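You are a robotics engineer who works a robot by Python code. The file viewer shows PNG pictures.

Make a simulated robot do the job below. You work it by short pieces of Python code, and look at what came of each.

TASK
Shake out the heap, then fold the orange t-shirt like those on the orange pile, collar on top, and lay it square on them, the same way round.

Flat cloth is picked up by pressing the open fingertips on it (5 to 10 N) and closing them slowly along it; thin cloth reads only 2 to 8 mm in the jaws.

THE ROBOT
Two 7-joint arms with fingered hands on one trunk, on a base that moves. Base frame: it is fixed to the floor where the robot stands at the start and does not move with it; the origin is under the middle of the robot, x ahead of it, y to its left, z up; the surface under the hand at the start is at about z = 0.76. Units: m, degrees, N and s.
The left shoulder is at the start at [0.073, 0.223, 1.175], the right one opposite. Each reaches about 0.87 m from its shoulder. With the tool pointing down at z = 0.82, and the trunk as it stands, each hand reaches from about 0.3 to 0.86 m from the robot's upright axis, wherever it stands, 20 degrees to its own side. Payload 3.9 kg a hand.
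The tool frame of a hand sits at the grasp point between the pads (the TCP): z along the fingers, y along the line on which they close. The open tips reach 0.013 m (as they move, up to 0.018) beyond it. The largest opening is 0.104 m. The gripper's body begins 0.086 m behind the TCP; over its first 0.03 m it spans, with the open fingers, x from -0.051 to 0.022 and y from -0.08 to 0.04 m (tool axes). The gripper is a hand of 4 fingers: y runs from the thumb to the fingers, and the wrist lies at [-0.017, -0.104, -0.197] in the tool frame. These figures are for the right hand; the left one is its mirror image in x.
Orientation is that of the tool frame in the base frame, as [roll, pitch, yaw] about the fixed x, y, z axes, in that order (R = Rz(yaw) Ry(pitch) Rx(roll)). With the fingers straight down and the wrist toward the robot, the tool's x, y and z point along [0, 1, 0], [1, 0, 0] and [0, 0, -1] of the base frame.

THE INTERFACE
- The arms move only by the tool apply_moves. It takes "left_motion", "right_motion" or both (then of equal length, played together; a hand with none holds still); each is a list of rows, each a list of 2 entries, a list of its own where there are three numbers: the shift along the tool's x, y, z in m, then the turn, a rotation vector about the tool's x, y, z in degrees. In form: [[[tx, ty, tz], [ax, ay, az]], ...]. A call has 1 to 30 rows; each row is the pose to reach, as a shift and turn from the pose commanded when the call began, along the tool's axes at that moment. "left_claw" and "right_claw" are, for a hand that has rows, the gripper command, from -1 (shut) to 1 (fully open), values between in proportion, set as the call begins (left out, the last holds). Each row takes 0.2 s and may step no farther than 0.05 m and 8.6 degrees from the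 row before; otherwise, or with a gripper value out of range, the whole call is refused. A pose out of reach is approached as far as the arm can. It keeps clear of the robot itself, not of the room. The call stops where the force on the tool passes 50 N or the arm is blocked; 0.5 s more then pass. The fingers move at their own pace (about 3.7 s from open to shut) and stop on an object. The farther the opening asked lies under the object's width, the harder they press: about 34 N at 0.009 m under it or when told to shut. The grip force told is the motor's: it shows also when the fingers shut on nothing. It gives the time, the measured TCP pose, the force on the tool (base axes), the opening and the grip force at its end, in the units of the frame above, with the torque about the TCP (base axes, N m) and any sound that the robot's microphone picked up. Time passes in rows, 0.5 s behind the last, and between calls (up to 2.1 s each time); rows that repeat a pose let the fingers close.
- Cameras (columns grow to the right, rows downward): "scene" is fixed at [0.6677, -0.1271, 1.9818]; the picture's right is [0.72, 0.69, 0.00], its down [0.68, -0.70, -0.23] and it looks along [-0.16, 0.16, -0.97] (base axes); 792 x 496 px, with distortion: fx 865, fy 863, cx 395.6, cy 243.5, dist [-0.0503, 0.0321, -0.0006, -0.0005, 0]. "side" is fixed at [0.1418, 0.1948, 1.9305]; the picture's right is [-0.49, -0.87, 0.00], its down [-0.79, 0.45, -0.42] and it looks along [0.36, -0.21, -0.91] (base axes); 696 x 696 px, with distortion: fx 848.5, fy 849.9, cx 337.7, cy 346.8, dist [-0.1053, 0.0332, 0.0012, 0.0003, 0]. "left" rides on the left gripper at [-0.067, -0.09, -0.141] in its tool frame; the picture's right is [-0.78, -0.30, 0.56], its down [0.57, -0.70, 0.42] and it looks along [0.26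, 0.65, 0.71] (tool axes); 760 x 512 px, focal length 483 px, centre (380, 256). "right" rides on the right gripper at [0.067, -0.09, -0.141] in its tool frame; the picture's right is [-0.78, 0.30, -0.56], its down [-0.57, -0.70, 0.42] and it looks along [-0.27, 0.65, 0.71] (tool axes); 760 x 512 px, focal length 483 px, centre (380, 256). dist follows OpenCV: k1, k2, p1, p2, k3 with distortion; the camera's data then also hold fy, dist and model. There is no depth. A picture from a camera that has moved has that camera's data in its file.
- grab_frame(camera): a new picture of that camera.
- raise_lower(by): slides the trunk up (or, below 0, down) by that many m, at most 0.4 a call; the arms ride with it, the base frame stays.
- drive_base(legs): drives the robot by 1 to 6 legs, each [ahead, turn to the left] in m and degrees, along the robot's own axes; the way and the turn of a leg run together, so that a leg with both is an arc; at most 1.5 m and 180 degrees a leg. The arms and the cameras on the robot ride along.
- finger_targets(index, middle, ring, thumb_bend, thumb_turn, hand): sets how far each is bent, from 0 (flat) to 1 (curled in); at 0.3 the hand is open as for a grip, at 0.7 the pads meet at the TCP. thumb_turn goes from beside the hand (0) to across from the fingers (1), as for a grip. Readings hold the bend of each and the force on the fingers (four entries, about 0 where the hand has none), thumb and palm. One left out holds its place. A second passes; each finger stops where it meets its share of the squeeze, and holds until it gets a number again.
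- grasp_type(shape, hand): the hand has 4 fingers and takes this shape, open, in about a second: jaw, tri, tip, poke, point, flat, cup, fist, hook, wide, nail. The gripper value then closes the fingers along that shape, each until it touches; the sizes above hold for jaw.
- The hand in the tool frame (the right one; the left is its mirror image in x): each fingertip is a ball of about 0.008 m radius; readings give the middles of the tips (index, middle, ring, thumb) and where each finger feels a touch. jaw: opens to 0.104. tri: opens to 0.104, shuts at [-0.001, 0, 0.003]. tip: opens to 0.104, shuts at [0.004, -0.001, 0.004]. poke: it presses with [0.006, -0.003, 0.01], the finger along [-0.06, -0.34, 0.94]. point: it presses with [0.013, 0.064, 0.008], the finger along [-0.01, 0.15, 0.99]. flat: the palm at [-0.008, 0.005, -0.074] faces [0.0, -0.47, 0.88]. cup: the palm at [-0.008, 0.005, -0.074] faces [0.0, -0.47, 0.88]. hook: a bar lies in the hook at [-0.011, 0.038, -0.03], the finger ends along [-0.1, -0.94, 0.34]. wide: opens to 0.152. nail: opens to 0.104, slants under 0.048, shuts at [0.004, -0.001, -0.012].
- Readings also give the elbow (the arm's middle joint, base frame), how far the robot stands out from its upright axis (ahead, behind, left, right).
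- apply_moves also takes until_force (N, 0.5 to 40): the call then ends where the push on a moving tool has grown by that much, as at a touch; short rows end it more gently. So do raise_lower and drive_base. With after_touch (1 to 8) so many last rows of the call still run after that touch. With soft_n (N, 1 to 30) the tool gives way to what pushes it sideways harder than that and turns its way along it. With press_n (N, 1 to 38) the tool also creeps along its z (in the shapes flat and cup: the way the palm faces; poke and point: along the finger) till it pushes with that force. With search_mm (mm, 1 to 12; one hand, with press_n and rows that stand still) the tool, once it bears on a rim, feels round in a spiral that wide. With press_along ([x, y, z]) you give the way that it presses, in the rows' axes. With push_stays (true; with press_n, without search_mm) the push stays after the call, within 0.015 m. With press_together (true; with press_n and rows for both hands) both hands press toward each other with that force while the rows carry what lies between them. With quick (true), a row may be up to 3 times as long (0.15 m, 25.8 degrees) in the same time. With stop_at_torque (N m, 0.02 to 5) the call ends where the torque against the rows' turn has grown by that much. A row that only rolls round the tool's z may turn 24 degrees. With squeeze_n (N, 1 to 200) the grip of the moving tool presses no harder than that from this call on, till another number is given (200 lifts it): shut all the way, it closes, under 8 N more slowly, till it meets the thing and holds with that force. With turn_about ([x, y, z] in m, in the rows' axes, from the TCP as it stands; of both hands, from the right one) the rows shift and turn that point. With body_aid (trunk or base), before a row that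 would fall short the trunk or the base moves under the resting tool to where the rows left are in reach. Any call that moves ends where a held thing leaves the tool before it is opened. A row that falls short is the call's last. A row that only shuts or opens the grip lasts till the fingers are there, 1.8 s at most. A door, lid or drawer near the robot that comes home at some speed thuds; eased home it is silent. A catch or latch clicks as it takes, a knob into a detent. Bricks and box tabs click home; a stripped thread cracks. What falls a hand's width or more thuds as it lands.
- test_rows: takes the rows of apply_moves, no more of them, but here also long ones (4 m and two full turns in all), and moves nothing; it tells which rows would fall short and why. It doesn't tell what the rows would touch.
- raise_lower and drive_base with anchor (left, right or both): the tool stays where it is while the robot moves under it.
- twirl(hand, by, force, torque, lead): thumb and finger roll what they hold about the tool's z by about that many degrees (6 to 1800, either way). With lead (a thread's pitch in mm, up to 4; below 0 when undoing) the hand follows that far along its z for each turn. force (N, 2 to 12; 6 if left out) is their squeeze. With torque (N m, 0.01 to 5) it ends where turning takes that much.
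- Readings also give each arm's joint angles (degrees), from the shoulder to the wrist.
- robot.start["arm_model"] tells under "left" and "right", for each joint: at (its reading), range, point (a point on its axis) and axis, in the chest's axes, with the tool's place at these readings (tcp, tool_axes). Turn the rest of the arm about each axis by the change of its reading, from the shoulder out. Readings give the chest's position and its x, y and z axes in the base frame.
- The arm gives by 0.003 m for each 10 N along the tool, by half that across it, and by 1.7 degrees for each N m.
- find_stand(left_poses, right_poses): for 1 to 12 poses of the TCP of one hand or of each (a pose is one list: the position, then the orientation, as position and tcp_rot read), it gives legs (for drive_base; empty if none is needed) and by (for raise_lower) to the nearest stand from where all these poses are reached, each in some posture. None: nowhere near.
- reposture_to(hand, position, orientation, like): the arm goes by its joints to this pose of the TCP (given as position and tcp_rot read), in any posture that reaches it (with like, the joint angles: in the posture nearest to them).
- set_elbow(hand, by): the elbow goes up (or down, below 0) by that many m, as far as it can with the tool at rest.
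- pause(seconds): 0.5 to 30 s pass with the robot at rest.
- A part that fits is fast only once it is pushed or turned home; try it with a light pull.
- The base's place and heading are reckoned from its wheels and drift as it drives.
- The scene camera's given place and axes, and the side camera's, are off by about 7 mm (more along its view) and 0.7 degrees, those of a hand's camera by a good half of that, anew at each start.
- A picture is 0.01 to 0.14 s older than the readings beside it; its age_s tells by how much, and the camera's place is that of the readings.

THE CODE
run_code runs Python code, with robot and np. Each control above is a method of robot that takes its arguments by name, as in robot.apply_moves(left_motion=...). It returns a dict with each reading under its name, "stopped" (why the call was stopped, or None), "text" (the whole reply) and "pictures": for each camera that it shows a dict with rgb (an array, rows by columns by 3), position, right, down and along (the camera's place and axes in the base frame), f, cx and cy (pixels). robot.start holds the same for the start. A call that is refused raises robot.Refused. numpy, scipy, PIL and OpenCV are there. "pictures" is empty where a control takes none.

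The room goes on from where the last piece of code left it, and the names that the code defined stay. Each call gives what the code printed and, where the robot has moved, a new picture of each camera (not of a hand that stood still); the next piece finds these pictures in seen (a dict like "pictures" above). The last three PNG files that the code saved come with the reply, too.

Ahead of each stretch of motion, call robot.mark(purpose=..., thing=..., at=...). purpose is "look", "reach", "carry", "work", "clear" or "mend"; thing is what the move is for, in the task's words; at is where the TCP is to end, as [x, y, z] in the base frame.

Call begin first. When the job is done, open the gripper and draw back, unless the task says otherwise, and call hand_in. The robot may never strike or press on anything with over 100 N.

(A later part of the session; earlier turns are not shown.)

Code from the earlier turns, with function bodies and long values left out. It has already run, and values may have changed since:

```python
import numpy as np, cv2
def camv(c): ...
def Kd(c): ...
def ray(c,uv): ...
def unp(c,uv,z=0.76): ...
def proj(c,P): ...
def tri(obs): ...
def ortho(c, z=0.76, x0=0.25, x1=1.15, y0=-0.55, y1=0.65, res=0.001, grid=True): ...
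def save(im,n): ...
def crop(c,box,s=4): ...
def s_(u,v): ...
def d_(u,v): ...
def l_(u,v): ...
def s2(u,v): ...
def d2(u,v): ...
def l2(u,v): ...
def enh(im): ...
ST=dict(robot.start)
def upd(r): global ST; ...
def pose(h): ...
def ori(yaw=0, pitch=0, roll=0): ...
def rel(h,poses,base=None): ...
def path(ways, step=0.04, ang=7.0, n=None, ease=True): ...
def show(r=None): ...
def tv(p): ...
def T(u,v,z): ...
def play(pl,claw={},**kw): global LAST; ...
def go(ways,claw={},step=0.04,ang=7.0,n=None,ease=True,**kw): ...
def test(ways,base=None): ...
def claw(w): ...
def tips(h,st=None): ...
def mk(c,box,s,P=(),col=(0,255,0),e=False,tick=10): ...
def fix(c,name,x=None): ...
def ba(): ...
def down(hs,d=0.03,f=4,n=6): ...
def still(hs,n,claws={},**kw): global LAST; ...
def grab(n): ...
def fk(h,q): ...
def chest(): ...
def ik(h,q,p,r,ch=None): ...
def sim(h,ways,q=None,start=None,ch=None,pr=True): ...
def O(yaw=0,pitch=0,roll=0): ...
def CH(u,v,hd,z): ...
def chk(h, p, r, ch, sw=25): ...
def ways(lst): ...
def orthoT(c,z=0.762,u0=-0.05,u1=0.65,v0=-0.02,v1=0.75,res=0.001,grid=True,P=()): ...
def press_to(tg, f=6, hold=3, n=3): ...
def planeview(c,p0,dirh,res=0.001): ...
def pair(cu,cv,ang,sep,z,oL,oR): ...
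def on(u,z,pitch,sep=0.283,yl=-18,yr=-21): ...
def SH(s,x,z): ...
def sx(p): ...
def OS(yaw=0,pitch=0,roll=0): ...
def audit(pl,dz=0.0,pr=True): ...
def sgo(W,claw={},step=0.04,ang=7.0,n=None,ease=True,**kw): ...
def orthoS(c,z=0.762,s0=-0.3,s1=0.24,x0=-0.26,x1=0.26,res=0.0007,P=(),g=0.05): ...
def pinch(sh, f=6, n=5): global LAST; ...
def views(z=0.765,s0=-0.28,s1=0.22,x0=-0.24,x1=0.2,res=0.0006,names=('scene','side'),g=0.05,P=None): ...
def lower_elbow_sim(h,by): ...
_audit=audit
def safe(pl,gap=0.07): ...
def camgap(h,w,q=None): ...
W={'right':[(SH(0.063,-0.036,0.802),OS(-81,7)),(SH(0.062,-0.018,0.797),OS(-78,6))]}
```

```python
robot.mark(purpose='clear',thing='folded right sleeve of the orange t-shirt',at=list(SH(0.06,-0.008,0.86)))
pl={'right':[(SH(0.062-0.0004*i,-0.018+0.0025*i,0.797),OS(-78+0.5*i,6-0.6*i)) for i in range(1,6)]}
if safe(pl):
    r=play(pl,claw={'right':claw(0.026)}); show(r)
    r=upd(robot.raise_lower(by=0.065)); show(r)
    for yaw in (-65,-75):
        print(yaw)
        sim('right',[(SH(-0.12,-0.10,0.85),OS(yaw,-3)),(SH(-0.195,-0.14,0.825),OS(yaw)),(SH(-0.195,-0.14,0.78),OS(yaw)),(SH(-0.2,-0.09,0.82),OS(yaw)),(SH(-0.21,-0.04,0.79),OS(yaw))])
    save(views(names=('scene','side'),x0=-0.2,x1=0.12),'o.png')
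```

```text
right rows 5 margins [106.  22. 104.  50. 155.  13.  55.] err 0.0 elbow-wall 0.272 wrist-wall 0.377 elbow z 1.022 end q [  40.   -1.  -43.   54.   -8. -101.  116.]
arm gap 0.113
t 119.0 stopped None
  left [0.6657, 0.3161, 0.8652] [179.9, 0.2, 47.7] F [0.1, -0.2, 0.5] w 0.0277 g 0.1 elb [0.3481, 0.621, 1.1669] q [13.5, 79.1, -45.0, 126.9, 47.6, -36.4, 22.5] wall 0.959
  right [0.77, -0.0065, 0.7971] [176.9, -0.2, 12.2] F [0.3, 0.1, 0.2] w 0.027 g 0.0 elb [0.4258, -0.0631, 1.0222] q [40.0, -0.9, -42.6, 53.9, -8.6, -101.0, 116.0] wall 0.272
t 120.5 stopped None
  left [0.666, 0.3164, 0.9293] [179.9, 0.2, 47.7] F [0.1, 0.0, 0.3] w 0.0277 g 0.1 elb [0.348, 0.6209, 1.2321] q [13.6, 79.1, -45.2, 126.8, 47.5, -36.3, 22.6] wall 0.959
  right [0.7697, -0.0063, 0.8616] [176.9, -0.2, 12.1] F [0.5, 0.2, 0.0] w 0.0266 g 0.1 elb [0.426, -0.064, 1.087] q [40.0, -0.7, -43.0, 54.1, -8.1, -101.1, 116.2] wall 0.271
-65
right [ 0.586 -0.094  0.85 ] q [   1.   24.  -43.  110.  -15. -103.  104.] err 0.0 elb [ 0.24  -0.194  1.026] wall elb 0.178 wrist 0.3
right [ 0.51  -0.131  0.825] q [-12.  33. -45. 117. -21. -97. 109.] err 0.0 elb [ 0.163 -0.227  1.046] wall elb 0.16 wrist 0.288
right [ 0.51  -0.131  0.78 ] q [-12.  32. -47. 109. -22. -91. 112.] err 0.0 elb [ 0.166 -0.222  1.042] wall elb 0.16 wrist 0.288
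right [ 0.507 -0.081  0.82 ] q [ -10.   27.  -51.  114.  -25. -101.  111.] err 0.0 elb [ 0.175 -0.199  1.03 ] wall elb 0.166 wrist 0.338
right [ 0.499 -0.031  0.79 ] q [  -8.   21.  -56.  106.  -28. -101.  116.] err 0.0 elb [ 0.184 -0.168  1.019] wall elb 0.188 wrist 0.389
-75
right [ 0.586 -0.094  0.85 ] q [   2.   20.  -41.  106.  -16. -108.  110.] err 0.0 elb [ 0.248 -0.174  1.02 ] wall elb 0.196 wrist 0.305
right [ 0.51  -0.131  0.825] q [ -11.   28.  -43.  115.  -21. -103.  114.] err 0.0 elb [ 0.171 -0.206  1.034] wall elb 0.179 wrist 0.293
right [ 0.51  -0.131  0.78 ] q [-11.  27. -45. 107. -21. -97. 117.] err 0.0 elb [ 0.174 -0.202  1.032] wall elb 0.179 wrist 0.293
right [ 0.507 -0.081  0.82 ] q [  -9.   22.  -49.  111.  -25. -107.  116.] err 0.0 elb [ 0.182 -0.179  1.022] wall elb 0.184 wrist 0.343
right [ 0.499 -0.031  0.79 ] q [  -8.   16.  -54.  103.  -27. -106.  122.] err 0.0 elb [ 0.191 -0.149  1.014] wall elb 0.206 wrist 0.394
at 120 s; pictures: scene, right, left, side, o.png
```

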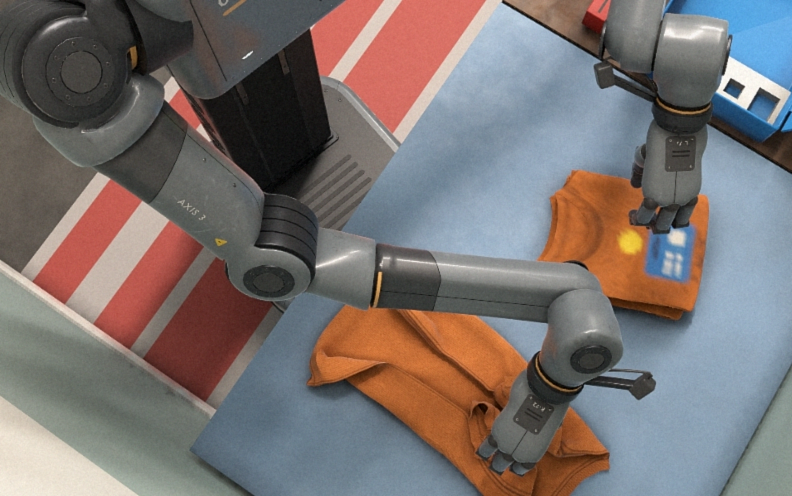

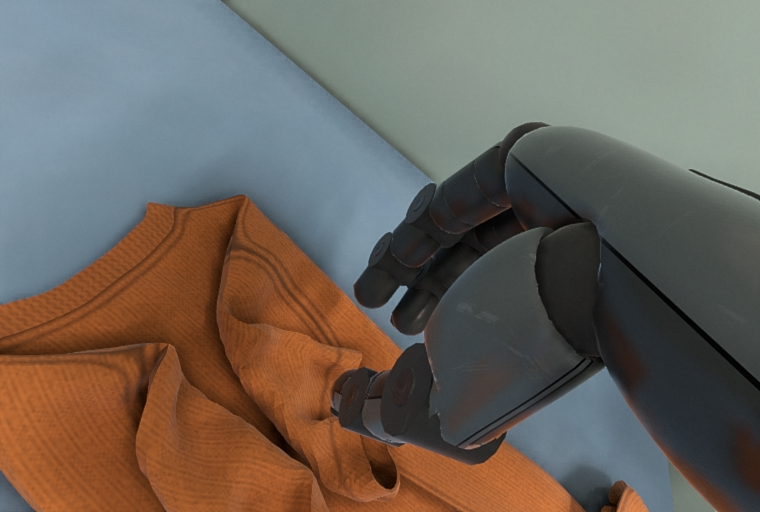

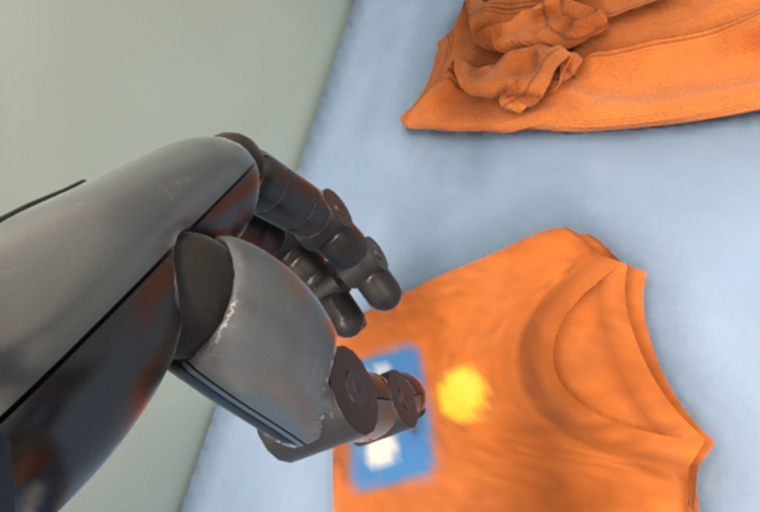

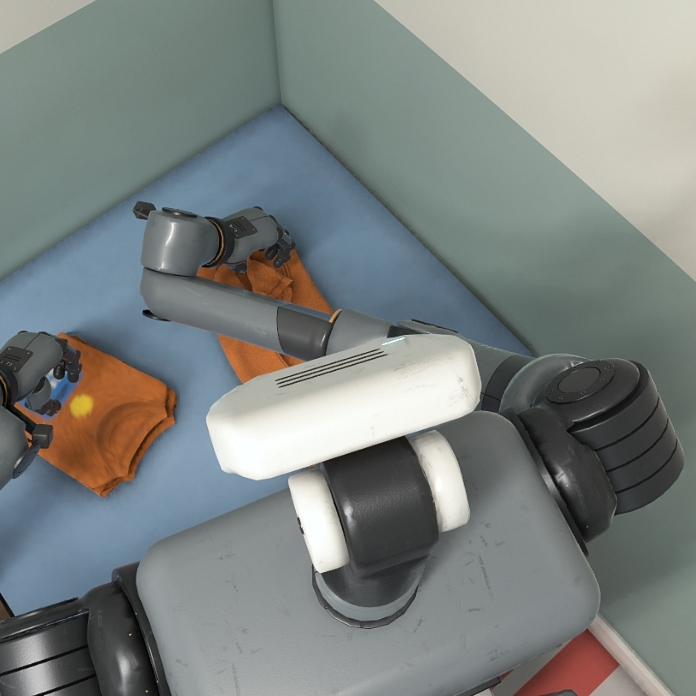

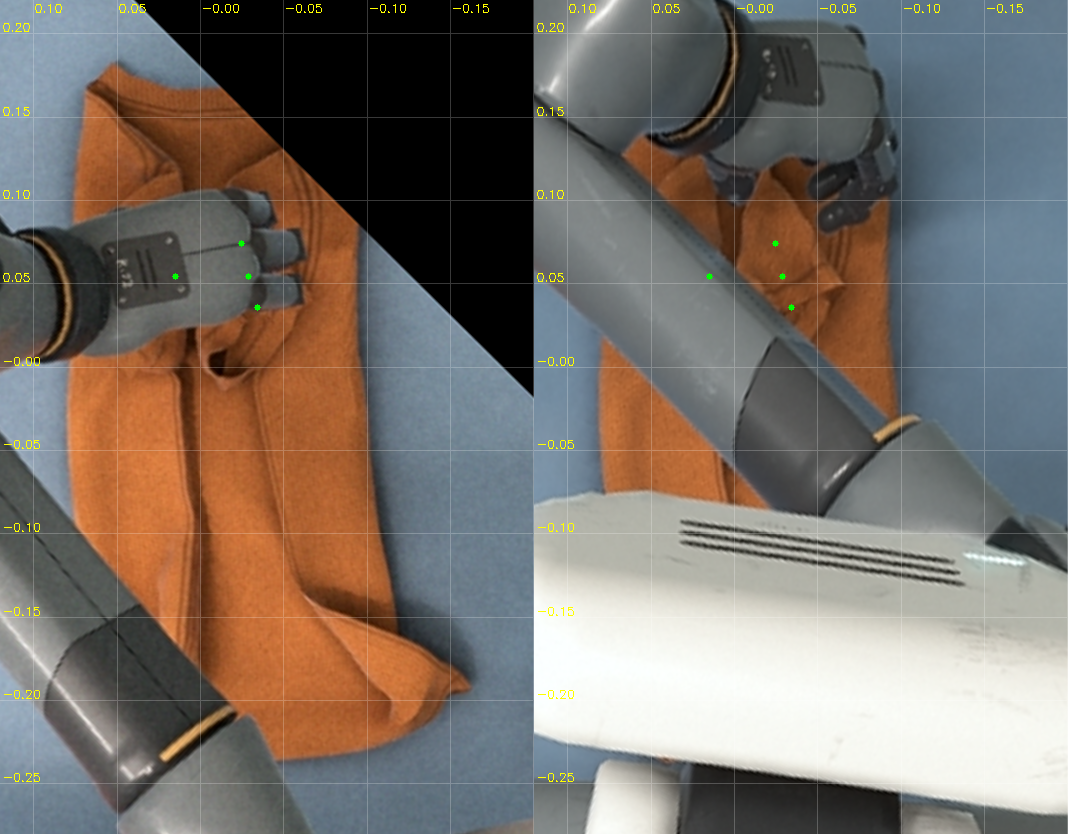

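```python
robot.mark(purpose='reach',thing='right hem corner of the orange t-shirt',at=list(SH(-0.195,-0.145,0.78)))
r=sgo({'right':[(SH(-0.10,-0.08,0.85),OS(-68,-2)),(SH(-0.19,-0.138,0.835),OS(-70,0))]})
c=grab('right'); s_c=grab('scene')
save(np.hstack([orthoS(k,0.775,-0.27,-0.09,-0.2,-0.02,0.0003,[sx(t) for t in tips('right')],0.02) for k in (c,s_c)]),'o.png')
```

```text
right rows 9 margins [ 55.  25. 103.  27. 143.   8.  57.] err 0.0001 elbow-wall 0.168 wrist-wall 0.292 elbow z 1.022 end q [ -11.   30.  -44.  117.  -21. -102.  110.]
arm gap 0.12
t 122.6 stopped None
  left [0.6659, 0.3161, 0.9298] [179.9, 0.2, 47.7] F [0.0, 0.0, 0.2] w 0.0277 g 0.0 elb [0.348, 0.6209, 1.2321] q [13.7, 79.1, -45.2, 126.8, 47.6, -36.3, 22.6] wall 0.959
  right [0.5147, -0.1297, 0.8368] [-179.9, 0.1, 18.2] F [0.4, 0.1, 0.0] w 0.0266 g 0.0 elb [0.1721, -0.2169, 1.0392] q [-10.7, 30.4, -43.8, 117.4, -20.5, -102.0, 109.8] wall 0.168
at 123 s; pictures: scene, right, side, o.png
```

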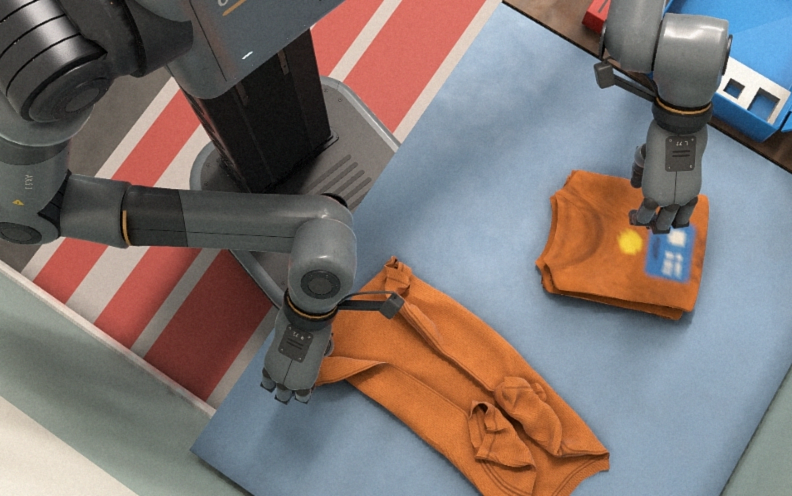

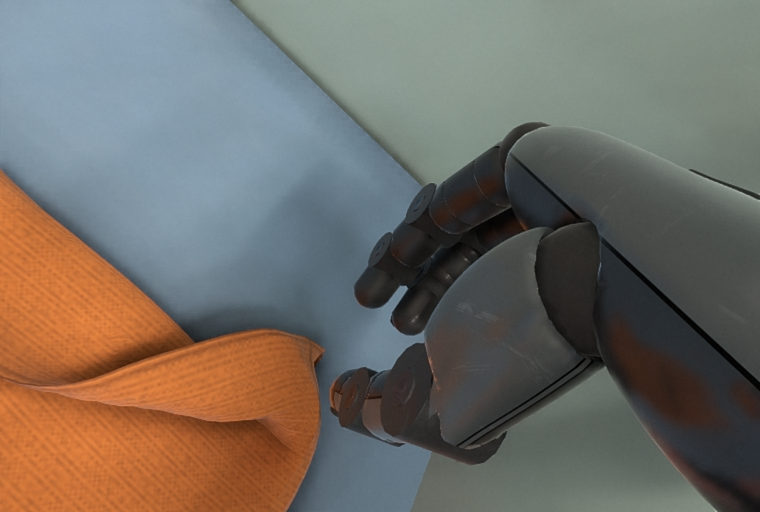

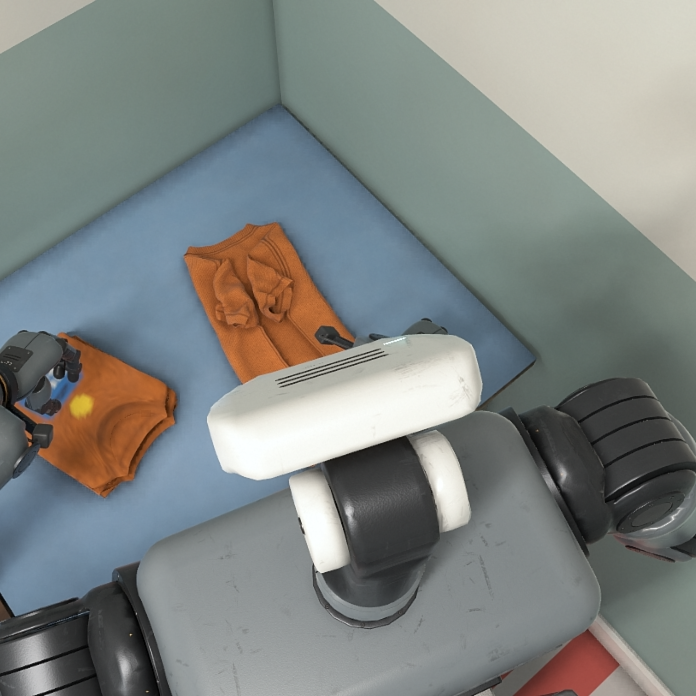

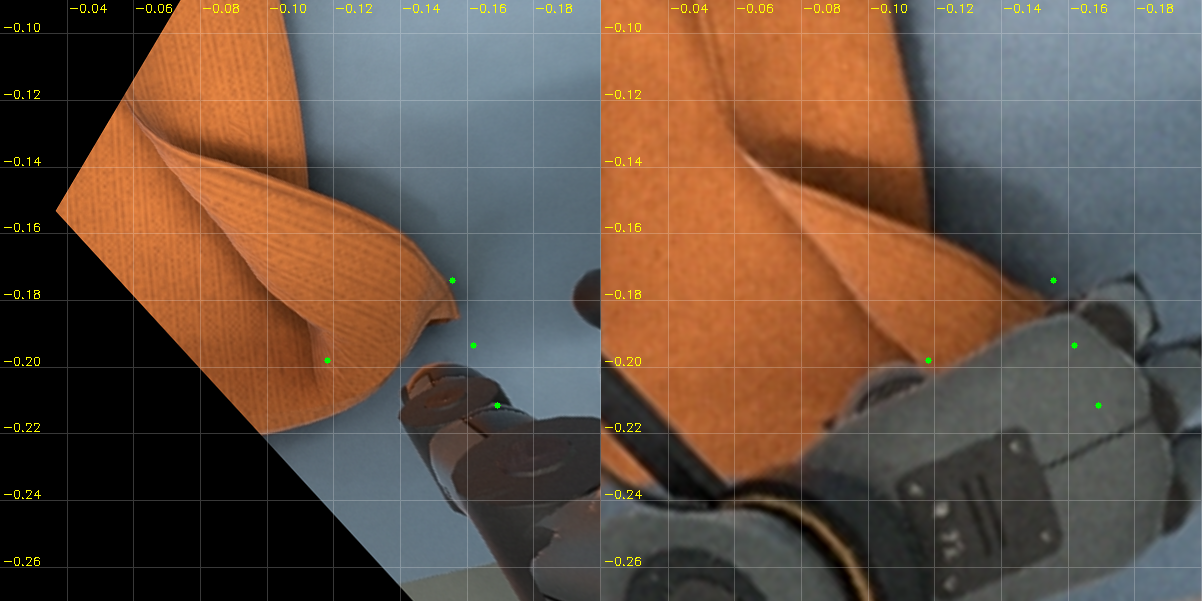

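```python
r=sgo({'right':[(SH(-0.179,-0.149,0.81),OS(-72)),(SH(-0.178,-0.149,0.785),OS(-72))]},n=3,ease=False)
r=still(['right'],5,press_n=6); show(r)
if ST['right_contact_force'][2]<4: r=still(['right'],2,press_n=6); show(r)
r=pinch({'right':-0.012})
print(sx(ST['right_position']),ST['right_fingertips'])
```

```text
right rows 3 margins [ 56.  52. 103.  30. 144.  15.  58.] err 0.0 elbow-wall 0.168 wrist-wall 0.28 elbow z 1.034 end q [ -9.  29. -44. 106. -20. -95. 114.]
arm gap 0.283
t 123.6 stopped None
  left [0.666, 0.3162, 0.9297] [179.9, 0.2, 47.7] F [0.0, -0.2, 0.0] w 0.0277 g 0.0 elb [0.348, 0.6209, 1.2321] q [13.7, 79.1, -45.2, 126.8, 47.5, -36.3, 22.6] wall 0.959
  right [0.5265, -0.1407, 0.7845] [-179.9, 0.3, 15.6] F [0.2, 0.2, 0.2] w 0.0266 g 0.0 elb [0.184, -0.2101, 1.0339] q [-8.6, 28.4, -43.7, 106.3, -19.3, -95.8, 114.3] wall 0.172
t 125.2 stopped None
  left [0.6656, 0.3165, 0.9299] [179.8, 0.2, 47.7] F [0.1, -0.2, 0.3] w 0.0277 g 0.1 elb [0.348, 0.6209, 1.2321] q [13.7, 79.1, -45.2, 126.8, 47.5, -36.3, 22.6] wall 0.959
  right [0.5268, -0.1403, 0.7767] [-179.8, 0.1, 15.6] F [0.2, 0.3, 5.4] w 0.0251 g 0.1 elb [0.184, -0.208, 1.0329] q [-8.5, 28.1, -43.8, 104.8, -19.4, -94.4, 114.8] wall 0.175
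t 126.9 stopped None
  left [0.6656, 0.3165, 0.9298] [179.8, 0.2, 47.7] F [0.1, 0.1, 0.2] w 0.0277 g 0.0 elb [0.348, 0.6209, 1.2321] q [13.7, 79.1, -45.2, 126.8, 47.6, -36.3, 22.6] wall 0.959
  right [0.5239, -0.1289, 0.7767] [-179.9, 0.1, 15.6] F [0.9, 1.1, 5.7] w 0.0 g 34.1 elb [0.184, -0.2021, 1.0312] q [-8.6, 26.9, -44.9, 104.7, -20.5, -95.4, 115.4] wall 0.18
[-0.18102314 -0.13738387] [[0.0063, 0.0066, 0.0053], [-0.0102, 0.0063, 0.0054], [-0.0287, 0.0015, -0.0005], [-0.0012, -0.0069, 0.0042]]
at 127 s; pictures: scene, right, side
```

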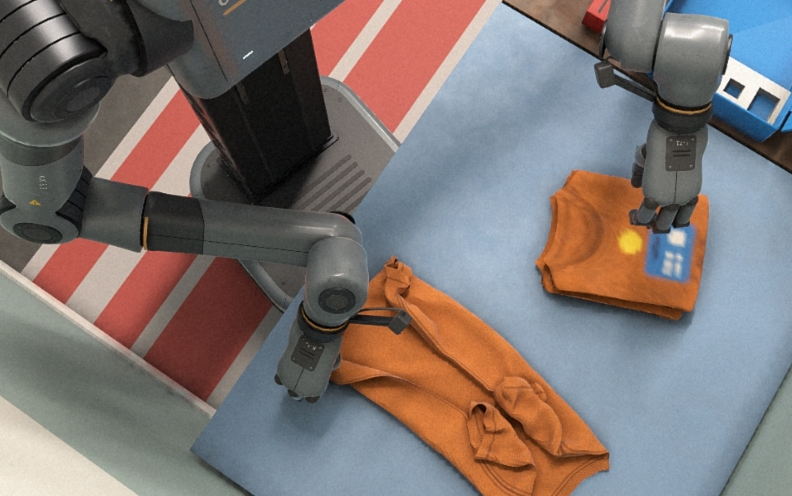

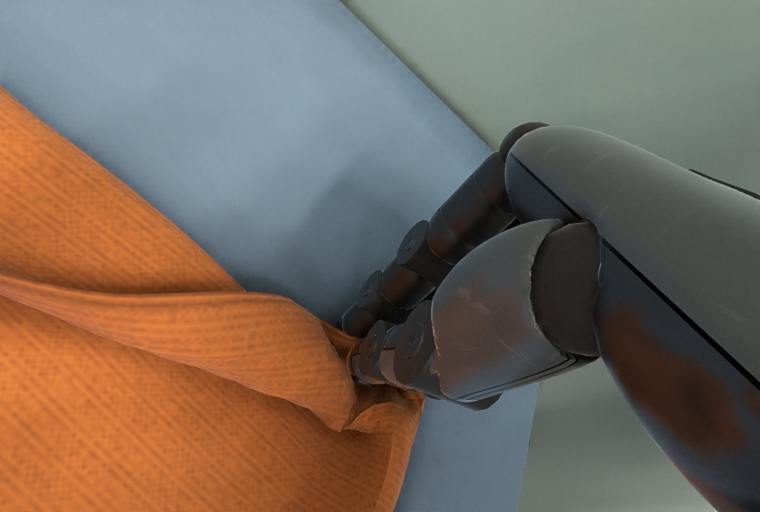

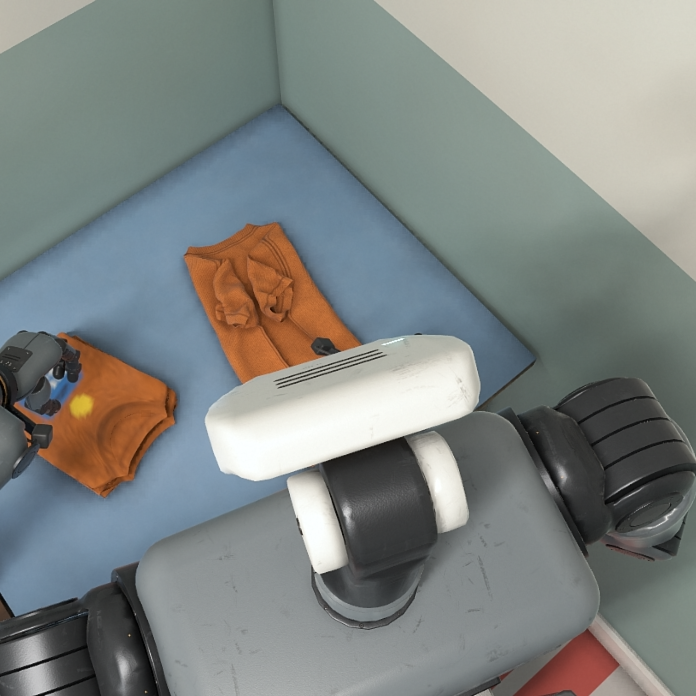

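```python
W={'right':[(SH(-0.187,-0.125,0.798),OS(-72)),(SH(-0.198,-0.095,0.814),OS(-71)),(SH(-0.206,-0.065,0.808),OS(-70)),(SH(-0.21,-0.04,0.793),OS(-70))]}
robot.mark(purpose='work',thing='the orange t-shirt: fold its right side in at the hem',at=list(W['right'][-1][0]))
r=sgo(W,step=0.018,ang=4)
save(views(names=('scene','side','right'),x0=-0.2,x1=0.12),'o.png')
```

```text
right rows 8 margins [ 57.  42.  92.  33. 136.  11.  53.] err 0.0 elbow-wall 0.181 wrist-wall 0.296 elbow z 1.017 end q [  -8.   19.  -55.  105.  -28. -104.  119.]
arm gap 0.195
t 129.3 stopped None
  left [0.6659, 0.3162, 0.9299] [179.9, 0.2, 47.7] F [0.1, -0.1, 0.2] w 0.0277 g 0.1 elb [0.348, 0.6209, 1.2321] q [13.6, 79.0, -45.3, 126.8, 47.5, -36.3, 22.6] wall 0.959
  right [0.4979, -0.0305, 0.7912] [179.7, 0.1, 18.1] F [0.3, -0.2, 0.1] w 0.0 g 34.4 elb [0.186, -0.1571, 1.0172] q [-8.1, 18.2, -55.4, 104.0, -28.5, -103.7, 118.6] wall 0.224
at 130 s; pictures: scene, right, side, o.png
```

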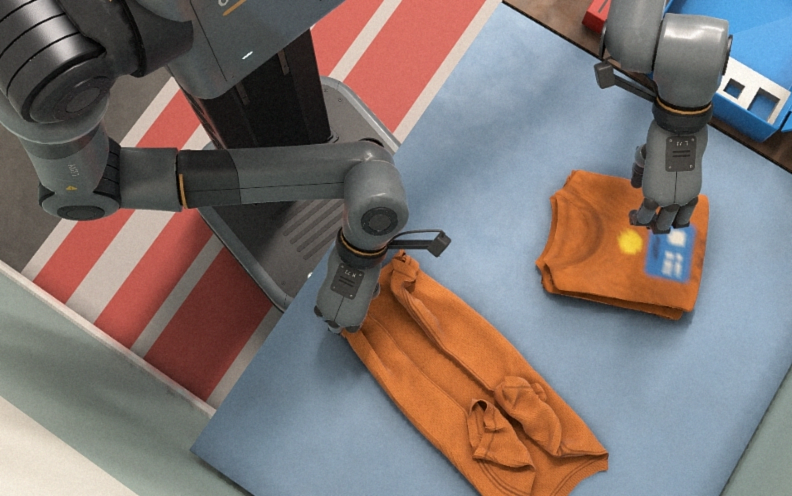

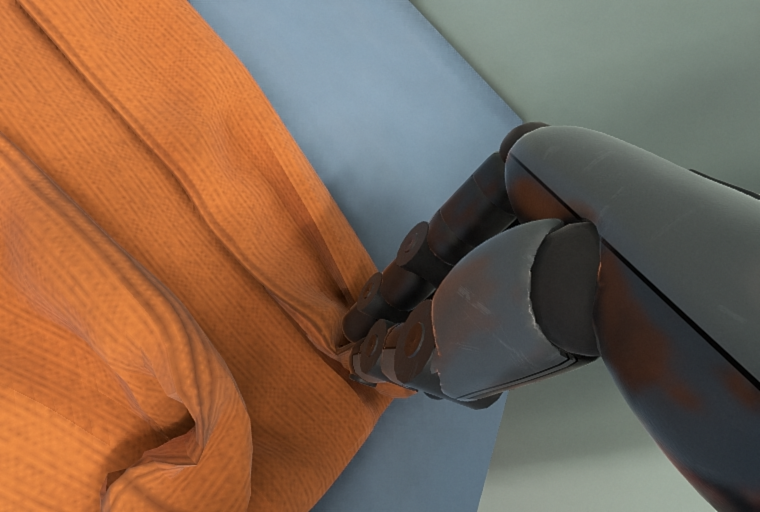

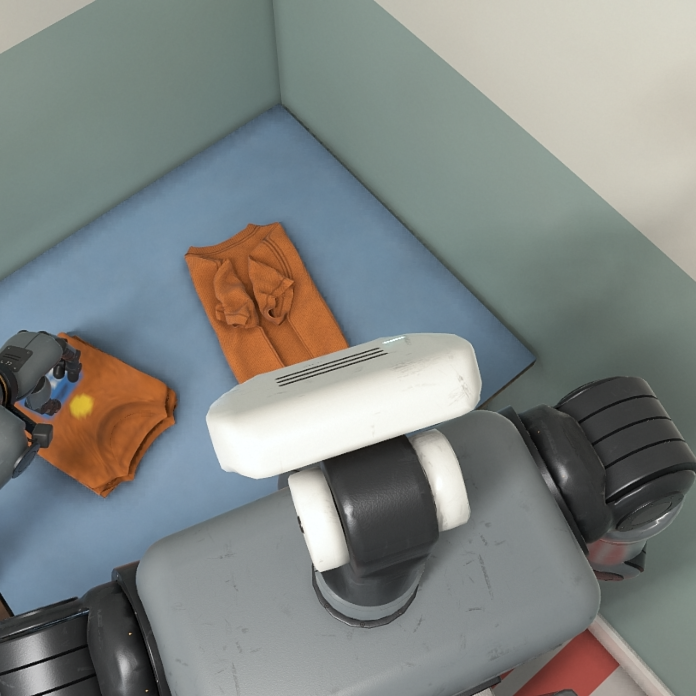

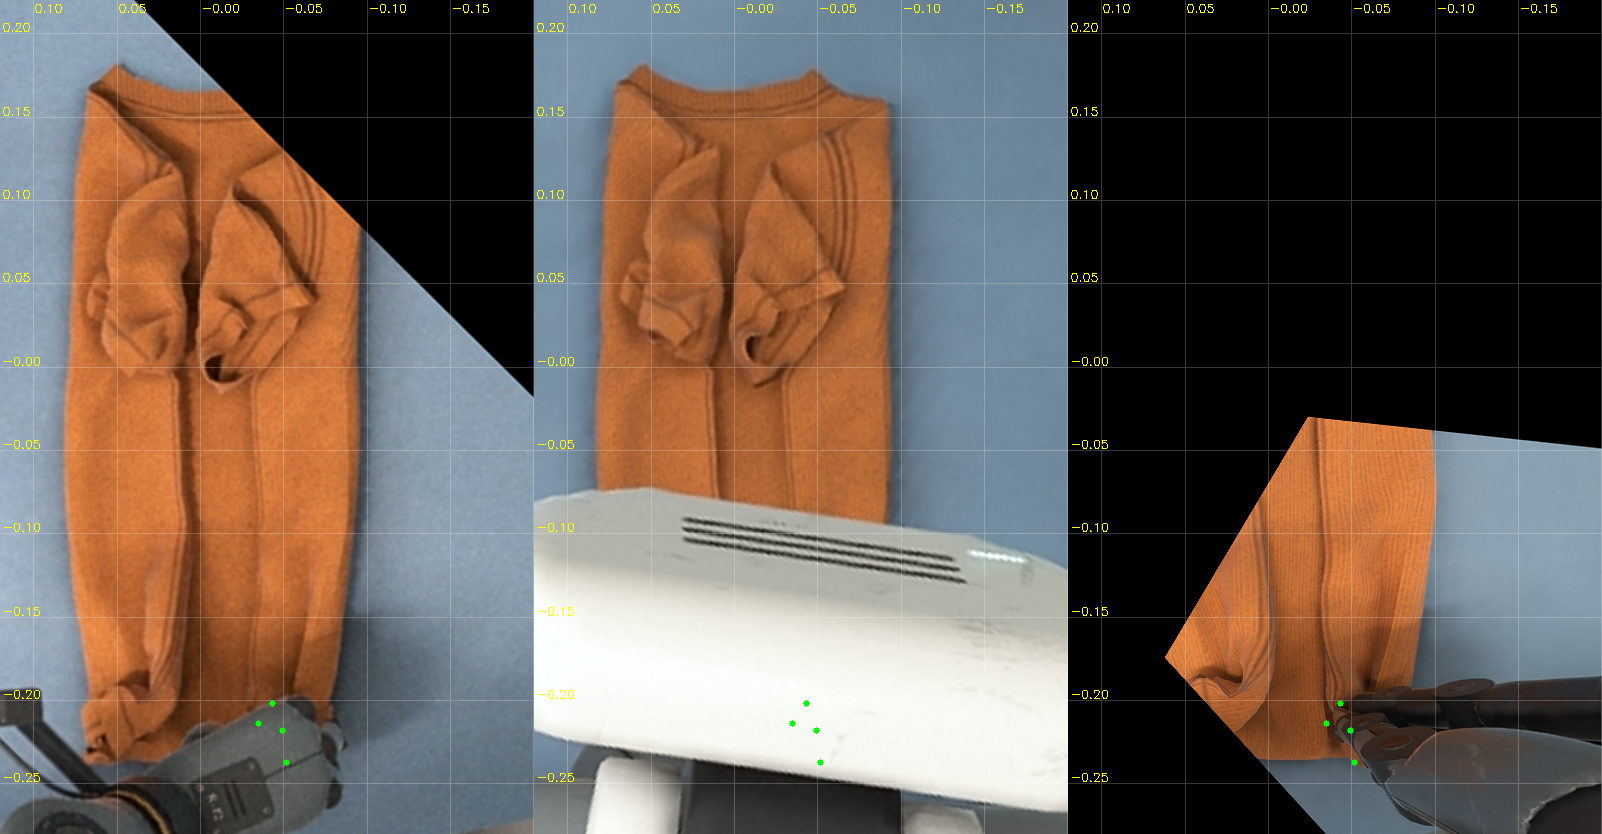

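```python
def simboth(Wl,Wr,dz=0,ql=None,qr=None):
    sv=dict(ST)
    if ql is not None: ST['left_joint angles']=list(ql)
    if qr is not None: ST['right_joint angles']=list(qr)
    try: _audit(path({'left':Wl,'right':Wr}),dz=dz)
    finally: ST.update(sv)
for y in (20,26):
    print(y)
    sim('right',[(SH(-0.208,-0.03,0.825),OS(-66)),(SH(-0.21,-0.066,0.83),OS(-20)),(SH(-0.215,-0.066,0.82),OS(y)),(SH(-0.215,-0.066,0.778),OS(y)),(SH(-0.11,-0.066,0.88),OS(y)),(SH(0.085,-0.066,0.81),OS(y,-8))])
    sim('left',[(SH(-0.1,0.2,0.87),OS(-28)),(SH(-0.215,0.06,0.82),OS(-y)),(SH(-0.215,0.06,0.772),OS(-y)),(SH(-0.11,0.06,0.88),OS(-y)),(SH(0.085,0.06,0.81),OS(-y,-8))])
for sep in (0.15,0.13,0.115,0.10,0.085):
    Wl=[(SH(-0.1,0.25,0.87),OS(-28)),(SH(-0.2,0.2,0.85),OS(-28)),(SH(-0.215,sep/2,0.82),OS(-26))]
    Wr=[(SH(-0.21,-0.066,0.83),OS(-20)),(SH(-0.215,-sep/2,0.82),OS(26)),(SH(-0.215,-sep/2,0.82),OS(26))]
    print(sep,robot.test_rows(left_motion=rel('left',Wl),right_motion=rel('right',Wr))['text'].split('left fingertips')[0])
```

```text
20
right [ 0.501 -0.021  0.825] q [  -7.   19.  -56.  110.  -29. -107.  114.] err 0.0 elb [ 0.19  -0.16   1.017] wall elb 0.22 wrist 0.399
right [ 0.498 -0.057  0.83 ] q [ -8.  50. -60. 125. -23. -75.  91.] err 0.0 elb [ 0.177 -0.293  1.092] wall elb 0.092 wrist 0.308
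right [ 0.493 -0.056  0.82 ] q [ -1.  68. -66. 126. -15. -41.  71.] err 0.0 elb [ 0.205 -0.351  1.165] wall elb 0.03 wrist 0.237
right [ 0.493 -0.056  0.778] q [ -2.  62. -66. 117. -19. -38.  72.] err 0.0 elb [ 0.202 -0.336  1.14 ] wall elb 0.032 wrist 0.237
right [ 0.597 -0.06   0.88 ] q [ 19.  69. -66. 126.  10. -46.  62.] err 0.0 elb [ 0.281 -0.354  1.184] wall elb 0.013 wrist 0.213
right [ 0.792 -0.067  0.81 ] q [ 48.  40. -74.  74.  48. -39.  34.] err 0.0 elb [ 0.434 -0.246  1.158] wall elb 0.016 wrist 0.174
left [0.617 0.205 0.87 ] q [  7.  51. -53. 124.   9. -55.  46.] err 0.0 elb [0.333 0.554 1.102] wall elb 0.895 wrist 0.581
left [0.497 0.07  0.82 ] q [ -0.  25. -71. 112. -24. -69.  62.] err 0.0 elb [0.279 0.445 1.024] wall elb 0.799 wrist 0.46
left [0.497 0.07  0.772] q [ -0.  24. -72. 103. -27. -61.  67.] err 0.0 elb [0.278 0.44  1.022] wall elb 0.794 wrist 0.46
left [0.602 0.066 0.88 ] q [ 13.  22. -61. 112.  -7. -74.  53.] err 0.0 elb [0.35  0.424 1.031] wall elb 0.765 wrist 0.437
left [0.797 0.059 0.81 ] q [ 41.   8. -53.  58.  20. -55.  38.] err 0.0 elb [0.471 0.323 1.091] wall elb 0.643 wrist 0.378
26
right [ 0.501 -0.021  0.825] q [  -7.   19.  -56.  110.  -29. -107.  114.] err 0.0 elb [ 0.19  -0.16   1.017] wall elb 0.22 wrist 0.399
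right [ 0.498 -0.057  0.83 ] q [ -8.  50. -60. 125. -23. -75.  91.] err 0.0 elb [ 0.177 -0.293  1.092] wall elb 0.092 wrist 0.308
right [ 0.493 -0.056  0.82 ] q [  2.  70. -68. 126. -13. -37.  67.] err 0.0 elb [ 0.213 -0.356  1.175] wall elb 0.024 wrist 0.226
right [ 0.493 -0.056  0.778] q [  0.  64. -68. 117. -17. -33.  67.] err 0.0 elb [ 0.21  -0.342  1.148] wall elb 0.025 wrist 0.226
right [ 0.597 -0.06   0.88 ] q [ 23.  71. -69. 126.  13. -40.  58.] err 0.0 elb [ 0.289 -0.359  1.2  ] wall elb 0.007 wrist 0.203
right [ 0.792 -0.067  0.81 ] q [ 52.  41. -80.  74.  56. -35.  27.] err 0.0 elb [ 0.443 -0.247  1.174] wall elb 0.01 wrist 0.166
left [0.617 0.205 0.87 ] q [  7.  51. -53. 124.   9. -55.  46.] err 0.0 elb [0.333 0.554 1.102] wall elb 0.895 wrist 0.581
left [0.497 0.07  0.82 ] q [  1.  27. -71. 113. -21. -65.  58.] err 0.0 elb [0.287 0.455 1.028] wall elb 0.807 wrist 0.468
left [0.497 0.07  0.772] q [  1.  26. -72. 104. -24. -58.  62.] err 0.0 elb [0.285 0.449 1.026] wall elb 0.802 wrist 0.468
left [0.602 0.066 0.88 ] q [ 14.  25. -61. 113.  -3. -71.  49.] err 0.0 elb [0.36  0.437 1.038] wall elb 0.775 wrist 0.444
left [0.797 0.059 0.81 ] q [ 42.  10. -55.  59.  26. -52.  32.] err 0.0 elb [0.478 0.33  1.096] wall elb 0.649 wrist 0.383
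0.15 every row is in reach

0.13 every row is in reach

0.115 every row is in reach

0.1 every row is in reach

0.085 every row is in reach
at 130 s; pictures: scene, side
```

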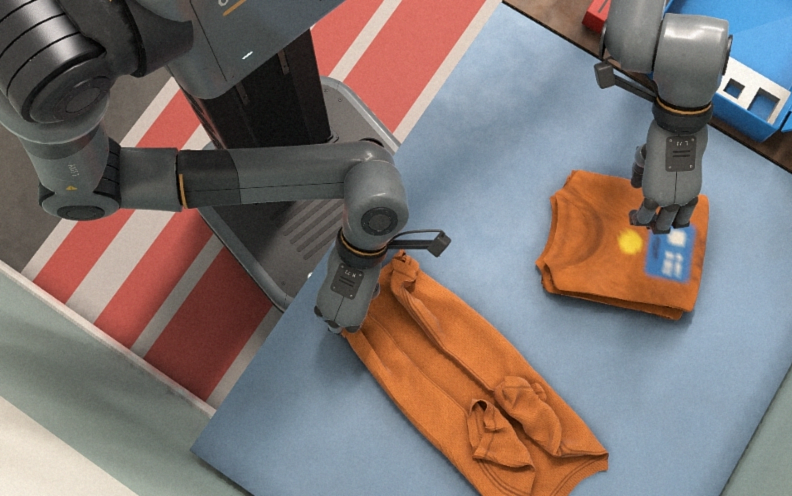

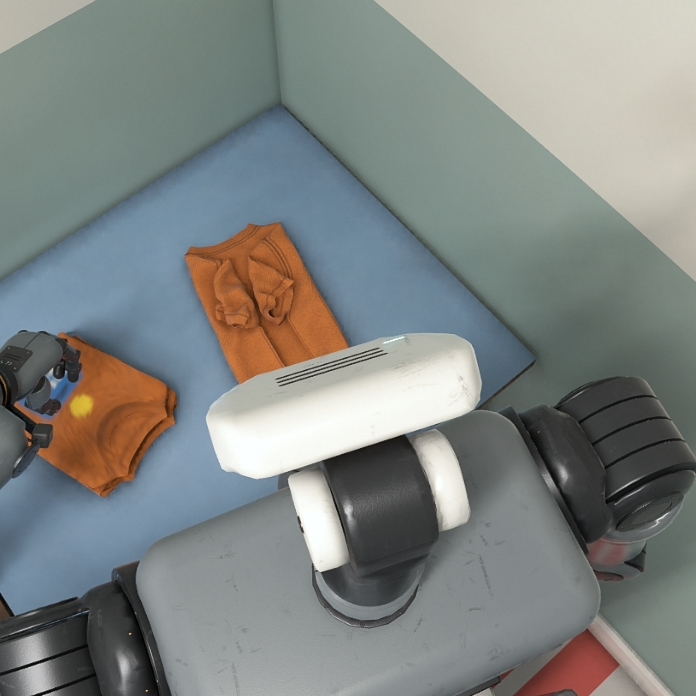

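```python
for x in (0.30,0.25,0.22,0.19,0.16,0.10,0.0):
    Wl=[(SH(-0.1,0.33,0.87),OS(-40)),(SH(-0.2,0.33,0.83),OS(-60)),(SH(-0.21,x,0.80),OS(-60))]
    t=robot.test_rows(left_motion=rel('left',Wl))['text'].split('left fingertips')[0]
    print(x,t.strip()[:260]); 
    sv=dict(ST); _audit({'left':path({'left':Wl})['left']}); 
```

```text
0.3 every row is in reach
left rows 7 margins [ 62.  62.  90.  15. 120.  81. 148.] err 0.0 elbow-wall 0.961 wrist-wall 0.703 elbow z 1.201 end q [ -4.  76. -57. 125.  29. -19.   7.]
arm gap 0.165 ok True
0.25 every row is in reach
left rows 8 margins [ 62.  62.  90.  15. 120.  81. 147.] err 0.0001 elbow-wall 0.954 wrist-wall 0.678 elbow z 1.16 end q [ -3.  67. -57. 125.  23. -28.   9.]
arm gap 0.12 ok True
0.22 every row is in reach
left rows 9 margins [ 62.  62.  89.  15. 120.  81. 148.] err 0.0001 elbow-wall 0.94 wrist-wall 0.649 elbow z 1.136 end q [ -3.  61. -58. 125.  20. -32.  10.]
arm gap 0.094 ok True
0.19 every row is in reach
left rows 10 margins [ 62.  62.  87.  15. 120.  78. 148.] err 0.0 elbow-wall 0.922 wrist-wall 0.62 elbow z 1.113 end q [ -1.  56. -60. 124.  17. -37.  11.]
arm gap 0.069 ok True
0.16 every row is in reach
left rows 11 margins [ 62.  62.  86.  15. 120.  75. 148.] err 0.0001 elbow-wall 0.903 wrist-wall 0.59 elbow z 1.093 end q [ -0.  50. -61. 122.  15. -40.  12.]
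arm gap 0.046 ok True
0.1 every row is in reach
left rows 14 margins [ 62.  62.  83.  15. 119.  68. 148.] err 0.0 elbow-wall 0.857 wrist-wall 0.532 elbow z 1.058 end q [  3.  39. -64. 118.  10. -47.  15.]
arm gap -0.004 ok True
0.0 left hand would fall short: row 3 (row 3: the arm would meet the other arm; short by 0.081 m and 0.0 degrees; the last pose is in reach with the trunk moved by 0.1 m; with body_aid the robot looks for a place from which the rows are in reach)
left rows 19 margins [ 62.  44.  79.  15. 119.  62. 147.] err 0.0 elbow-wall 0.771 wrist-wall 0.434 elbow z 1.023 end q [  8.  21. -68. 106.   4. -53.  18.]
arm gap -0.101 ok True
at 130 s; pictures: scene, side
```

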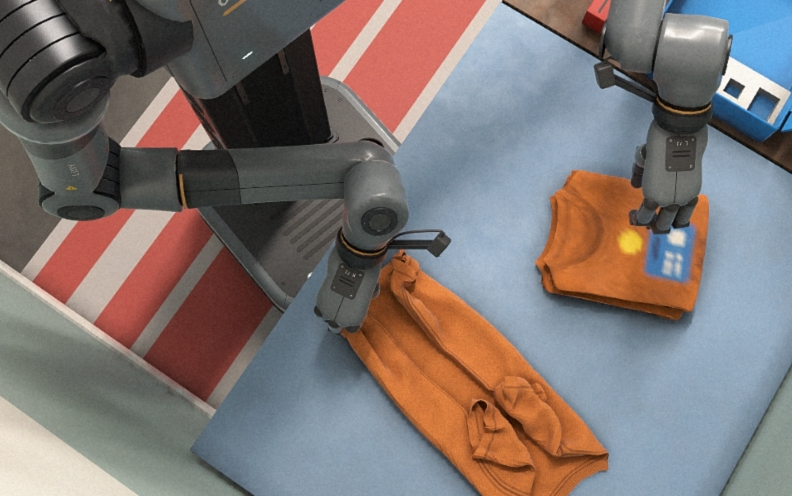

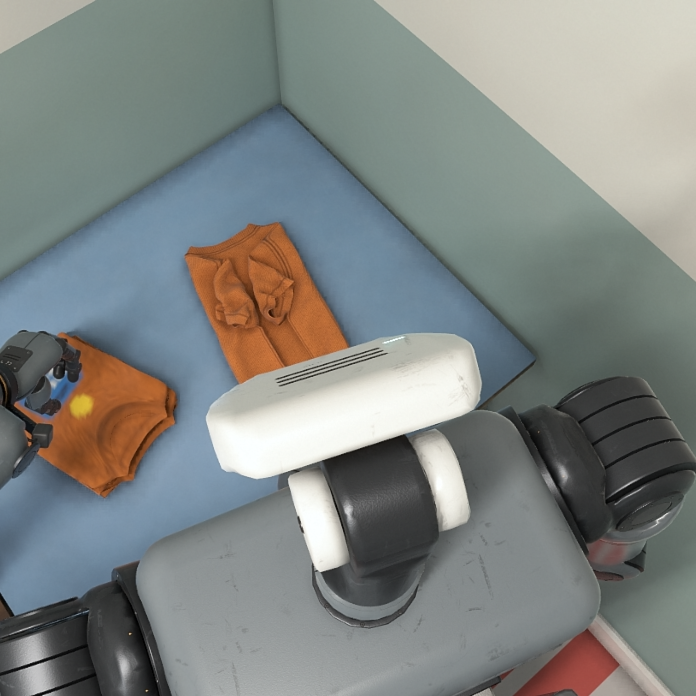

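```python
def swivels(h,q,p,r,ch=None,n=60):
    # postures along the self-motion, going down and in
    q,e,pts=ik(h,q,p,r,ch); q,e,pts=ik(h,q,p,r,ch); out=[]; prev=None
    for it in range(n):
        tp,tr,pt,axs=fk(h,q); J=np.vstack([np.cross(axs,tp-pt).T,axs.T]); nv=np.linalg.svd(J)[2][-1]
        if prev is None:
            dy=fk(h,q+nv)[2][3][1]-pt[3][1]; nv*=np.sign(dy)*(1 if h=='right' else -1)
        elif nv@prev<0: nv=-nv
        prev=nv; q,e,pts=ik(h,q+3*nv,p,r,ch); out.append((q.copy(),e,pts))
    return out
def jpath(h,q0,q1,n=20):
    cp,cr=chest(); o=[]
    for s in np.linspace(0,1,n):
        tp,tr,pts,_=fk(h,np.array(q0)+s*(np.array(q1)-np.array(q0))); P=cr.apply(pts)+cp; o.append(np.r_[sx(cr.apply(tp)+cp),(cr.apply(tp)+cp)[2],tv(P[3])[1],tv(P[5])[1]])
    return np.array(o)
Y=24
pR,rR=SH(-0.215,-0.066,0.83),OS(Y)
qa=sim('right',[(SH(-0.208,-0.03,0.83),OS(-66))],pr=False)
qb=sim('right',[(pR,rR)],q=qa,start=(SH(-0.208,-0.03,0.83),OS(-66)),pr=False)
cp,cr=chest()
for q,e,pts in swivels('right',qb,pR,rR)[::4]:
    if tv(pts[3])[1]<0.13: continue
    print('---',q.round(0),'elbow wall',tv(pts[3])[1].round(3),'chest frame',cr.inv().apply(pts[3]-cp).round(2))
    sim('right',[(SH(-0.215,-0.066,0.778),OS(Y)),(SH(-0.11,-0.066,0.88),OS(Y)),(SH(0.085,-0.066,0.81),OS(Y,-5))],q=q,start=(pR,rR))
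    if tv(pts[3])[1]>0.27: break
```

```text
--- [-28.  41. -35. 129.   3. -47.  19.] elbow wall 0.149 chest frame [-0.04 -0.39 -0.21]
right [ 0.493 -0.056  0.778] q [-26.  37. -37. 119.   1. -40.  18.] err 0.0 elb [ 0.094 -0.236  1.077] wall elb 0.151 wrist 0.23
right [ 0.597 -0.06   0.88 ] q [ -7.  40. -33. 125.  17. -59.  19.] err 0.0 elb [ 0.192 -0.265  1.066] wall elb 0.117 wrist 0.206
right [ 0.792 -0.067  0.81 ] q [ 29.  25. -38.  72.  34. -51.   7.] err 0.0 elb [ 0.383 -0.197  1.077] wall elb 0.117 wrist 0.167
--- [-30.  34. -32. 129.   5. -49.  11.] elbow wall 0.182 chest frame [-0.06 -0.36 -0.22]
right [ 0.493 -0.056  0.778] q [-29.  31. -33. 120.   3. -41.  10.] err 0.0 elb [ 0.081 -0.209  1.068] wall elb 0.183 wrist 0.23
right [ 0.597 -0.06   0.88 ] q [-10.  33. -29. 125.  16. -62.  11.] err 0.0 elb [ 0.18  -0.234  1.047] wall elb 0.15 wrist 0.206
right [ 0.792 -0.067  0.81 ] q [ 28.  20. -32.  72.  31. -53.   2.] err 0.0 elb [ 0.378 -0.181  1.067] wall elb 0.147 wrist 0.167
--- [-33.  27. -29. 130.   6. -51.   2.] elbow wall 0.218 chest frame [-0.08 -0.33 -0.23]
right [ 0.493 -0.056  0.778] q [-32.  25. -30. 120.   5. -43.   1.] err 0.0 elb [ 0.071 -0.178  1.061] wall elb 0.218 wrist 0.23
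right [ 0.597 -0.06   0.88 ] q [-12.  25. -25. 124.  15. -65.   4.] err 0.0 elb [ 0.171 -0.199  1.032] wall elb 0.186 wrist 0.206
right [ 0.792 -0.067  0.81 ] q [ 26.  16. -26.  71.  27. -55.  -2.] err 0.0 elb [ 0.374 -0.162  1.058] wall elb 0.177 wrist 0.167
--- [-35.  19. -26. 130.   7. -53.  -6.] elbow wall 0.255 chest frame [-0.09 -0.29 -0.24]
right [ 0.493 -0.056  0.778] q [-34.  18. -26. 120.   7. -46.  -8.] err 0.0 elb [ 0.065 -0.145  1.055] wall elb 0.256 wrist 0.23
right [ 0.597 -0.06   0.88 ] q [-14.  17. -22. 124.  13. -68.  -3.] err 0.0 elb [ 0.166 -0.161  1.021] wall elb 0.224 wrist 0.206
right [ 0.792 -0.067  0.81 ] q [ 25.  11. -20.  70.  23. -57.  -7.] err 0.0 elb [ 0.371 -0.142  1.052] wall elb 0.203 wrist 0.166
--- [-37.  12. -23. 129.   7. -56. -14.] elbow wall 0.294 chest frame [-0.09 -0.26 -0.24]
right [ 0.493 -0.056  0.778] q [-35.  11. -23. 120.   8. -48. -16.] err 0.0 elb [ 0.062 -0.11   1.051] wall elb 0.294 wrist 0.23
right [ 0.597 -0.06   0.88 ] q [-15.   9. -19. 123.  11. -70. -10.] err 0.0 elb [ 0.164 -0.123  1.014] wall elb 0.262 wrist 0.206
right [ 0.792 -0.067  0.81 ] q [ 25.   7. -14.  69.  19. -59. -11.] err 0.0 elb [ 0.37  -0.122  1.049] wall elb 0.224 wrist 0.166
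at 130 s; pictures: none, as the robot has not moved
```

```python
qa=sim('right',[(SH(-0.208,-0.028,0.84),OS(-62,-4))])
for z in (0.83,0.85):
    pR=SH(-0.222,-0.066,z)
    qt,e,pts=ik('right',[-34,23,-27,130,7,-52,-2],pR,OS(Y)); print(z,qt.round(1),e)
    print(jpath('right',qa,qt,11).round(3))
```

```text
right [ 0.501 -0.019  0.84 ] q [  -8.   21.  -55.  115.  -26. -106.  109.] err 0.0 elb [ 0.186 -0.171  1.02 ] wall elb 0.211 wrist 0.385
0.83 [-35.4  23.3 -27.4 130.2   6.  -51.4  -2.3] 2.5409500079907e-07
[[-0.208 -0.028  0.84   0.211  0.385]
 [-0.215 -0.024  0.83   0.213  0.369]
 [-0.222 -0.021  0.822  0.216  0.352]
 [-0.227 -0.019  0.817  0.218  0.336]
 [-0.231 -0.02   0.814  0.221  0.32 ]
 [-0.233 -0.022  0.813  0.224  0.304]
 [-0.234 -0.027  0.813  0.227  0.289]
 [-0.233 -0.033  0.815  0.229  0.274]
 [-0.231 -0.042  0.819  0.233  0.259]
 [-0.227 -0.053  0.823  0.236  0.245]
 [-0.222 -0.066  0.83   0.239  0.231]]
0.85 [-35.7  23.9 -27.2 133.7   6.1 -54.4  -1.8] 3.0633511209595653e-07
[[-0.208 -0.028  0.84   0.211  0.385]
 [-0.215 -0.024  0.832  0.213  0.368]
 [-0.222 -0.021  0.826  0.215  0.352]
 [-0.227 -0.02   0.823  0.218  0.336]
 [-0.231 -0.021  0.822  0.22   0.319]
 [-0.234 -0.024  0.823  0.223  0.303]
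 [-0.235 -0.028  0.825  0.225  0.288]
 [-0.234 -0.035  0.829  0.228  0.273]
 [-0.231 -0.043  0.834  0.231  0.258]
 [-0.227 -0.054  0.841  0.234  0.244]
 [-0.222 -0.066  0.85   0.237  0.231]]
at 130 s; pictures: none, as the robot has not moved
```

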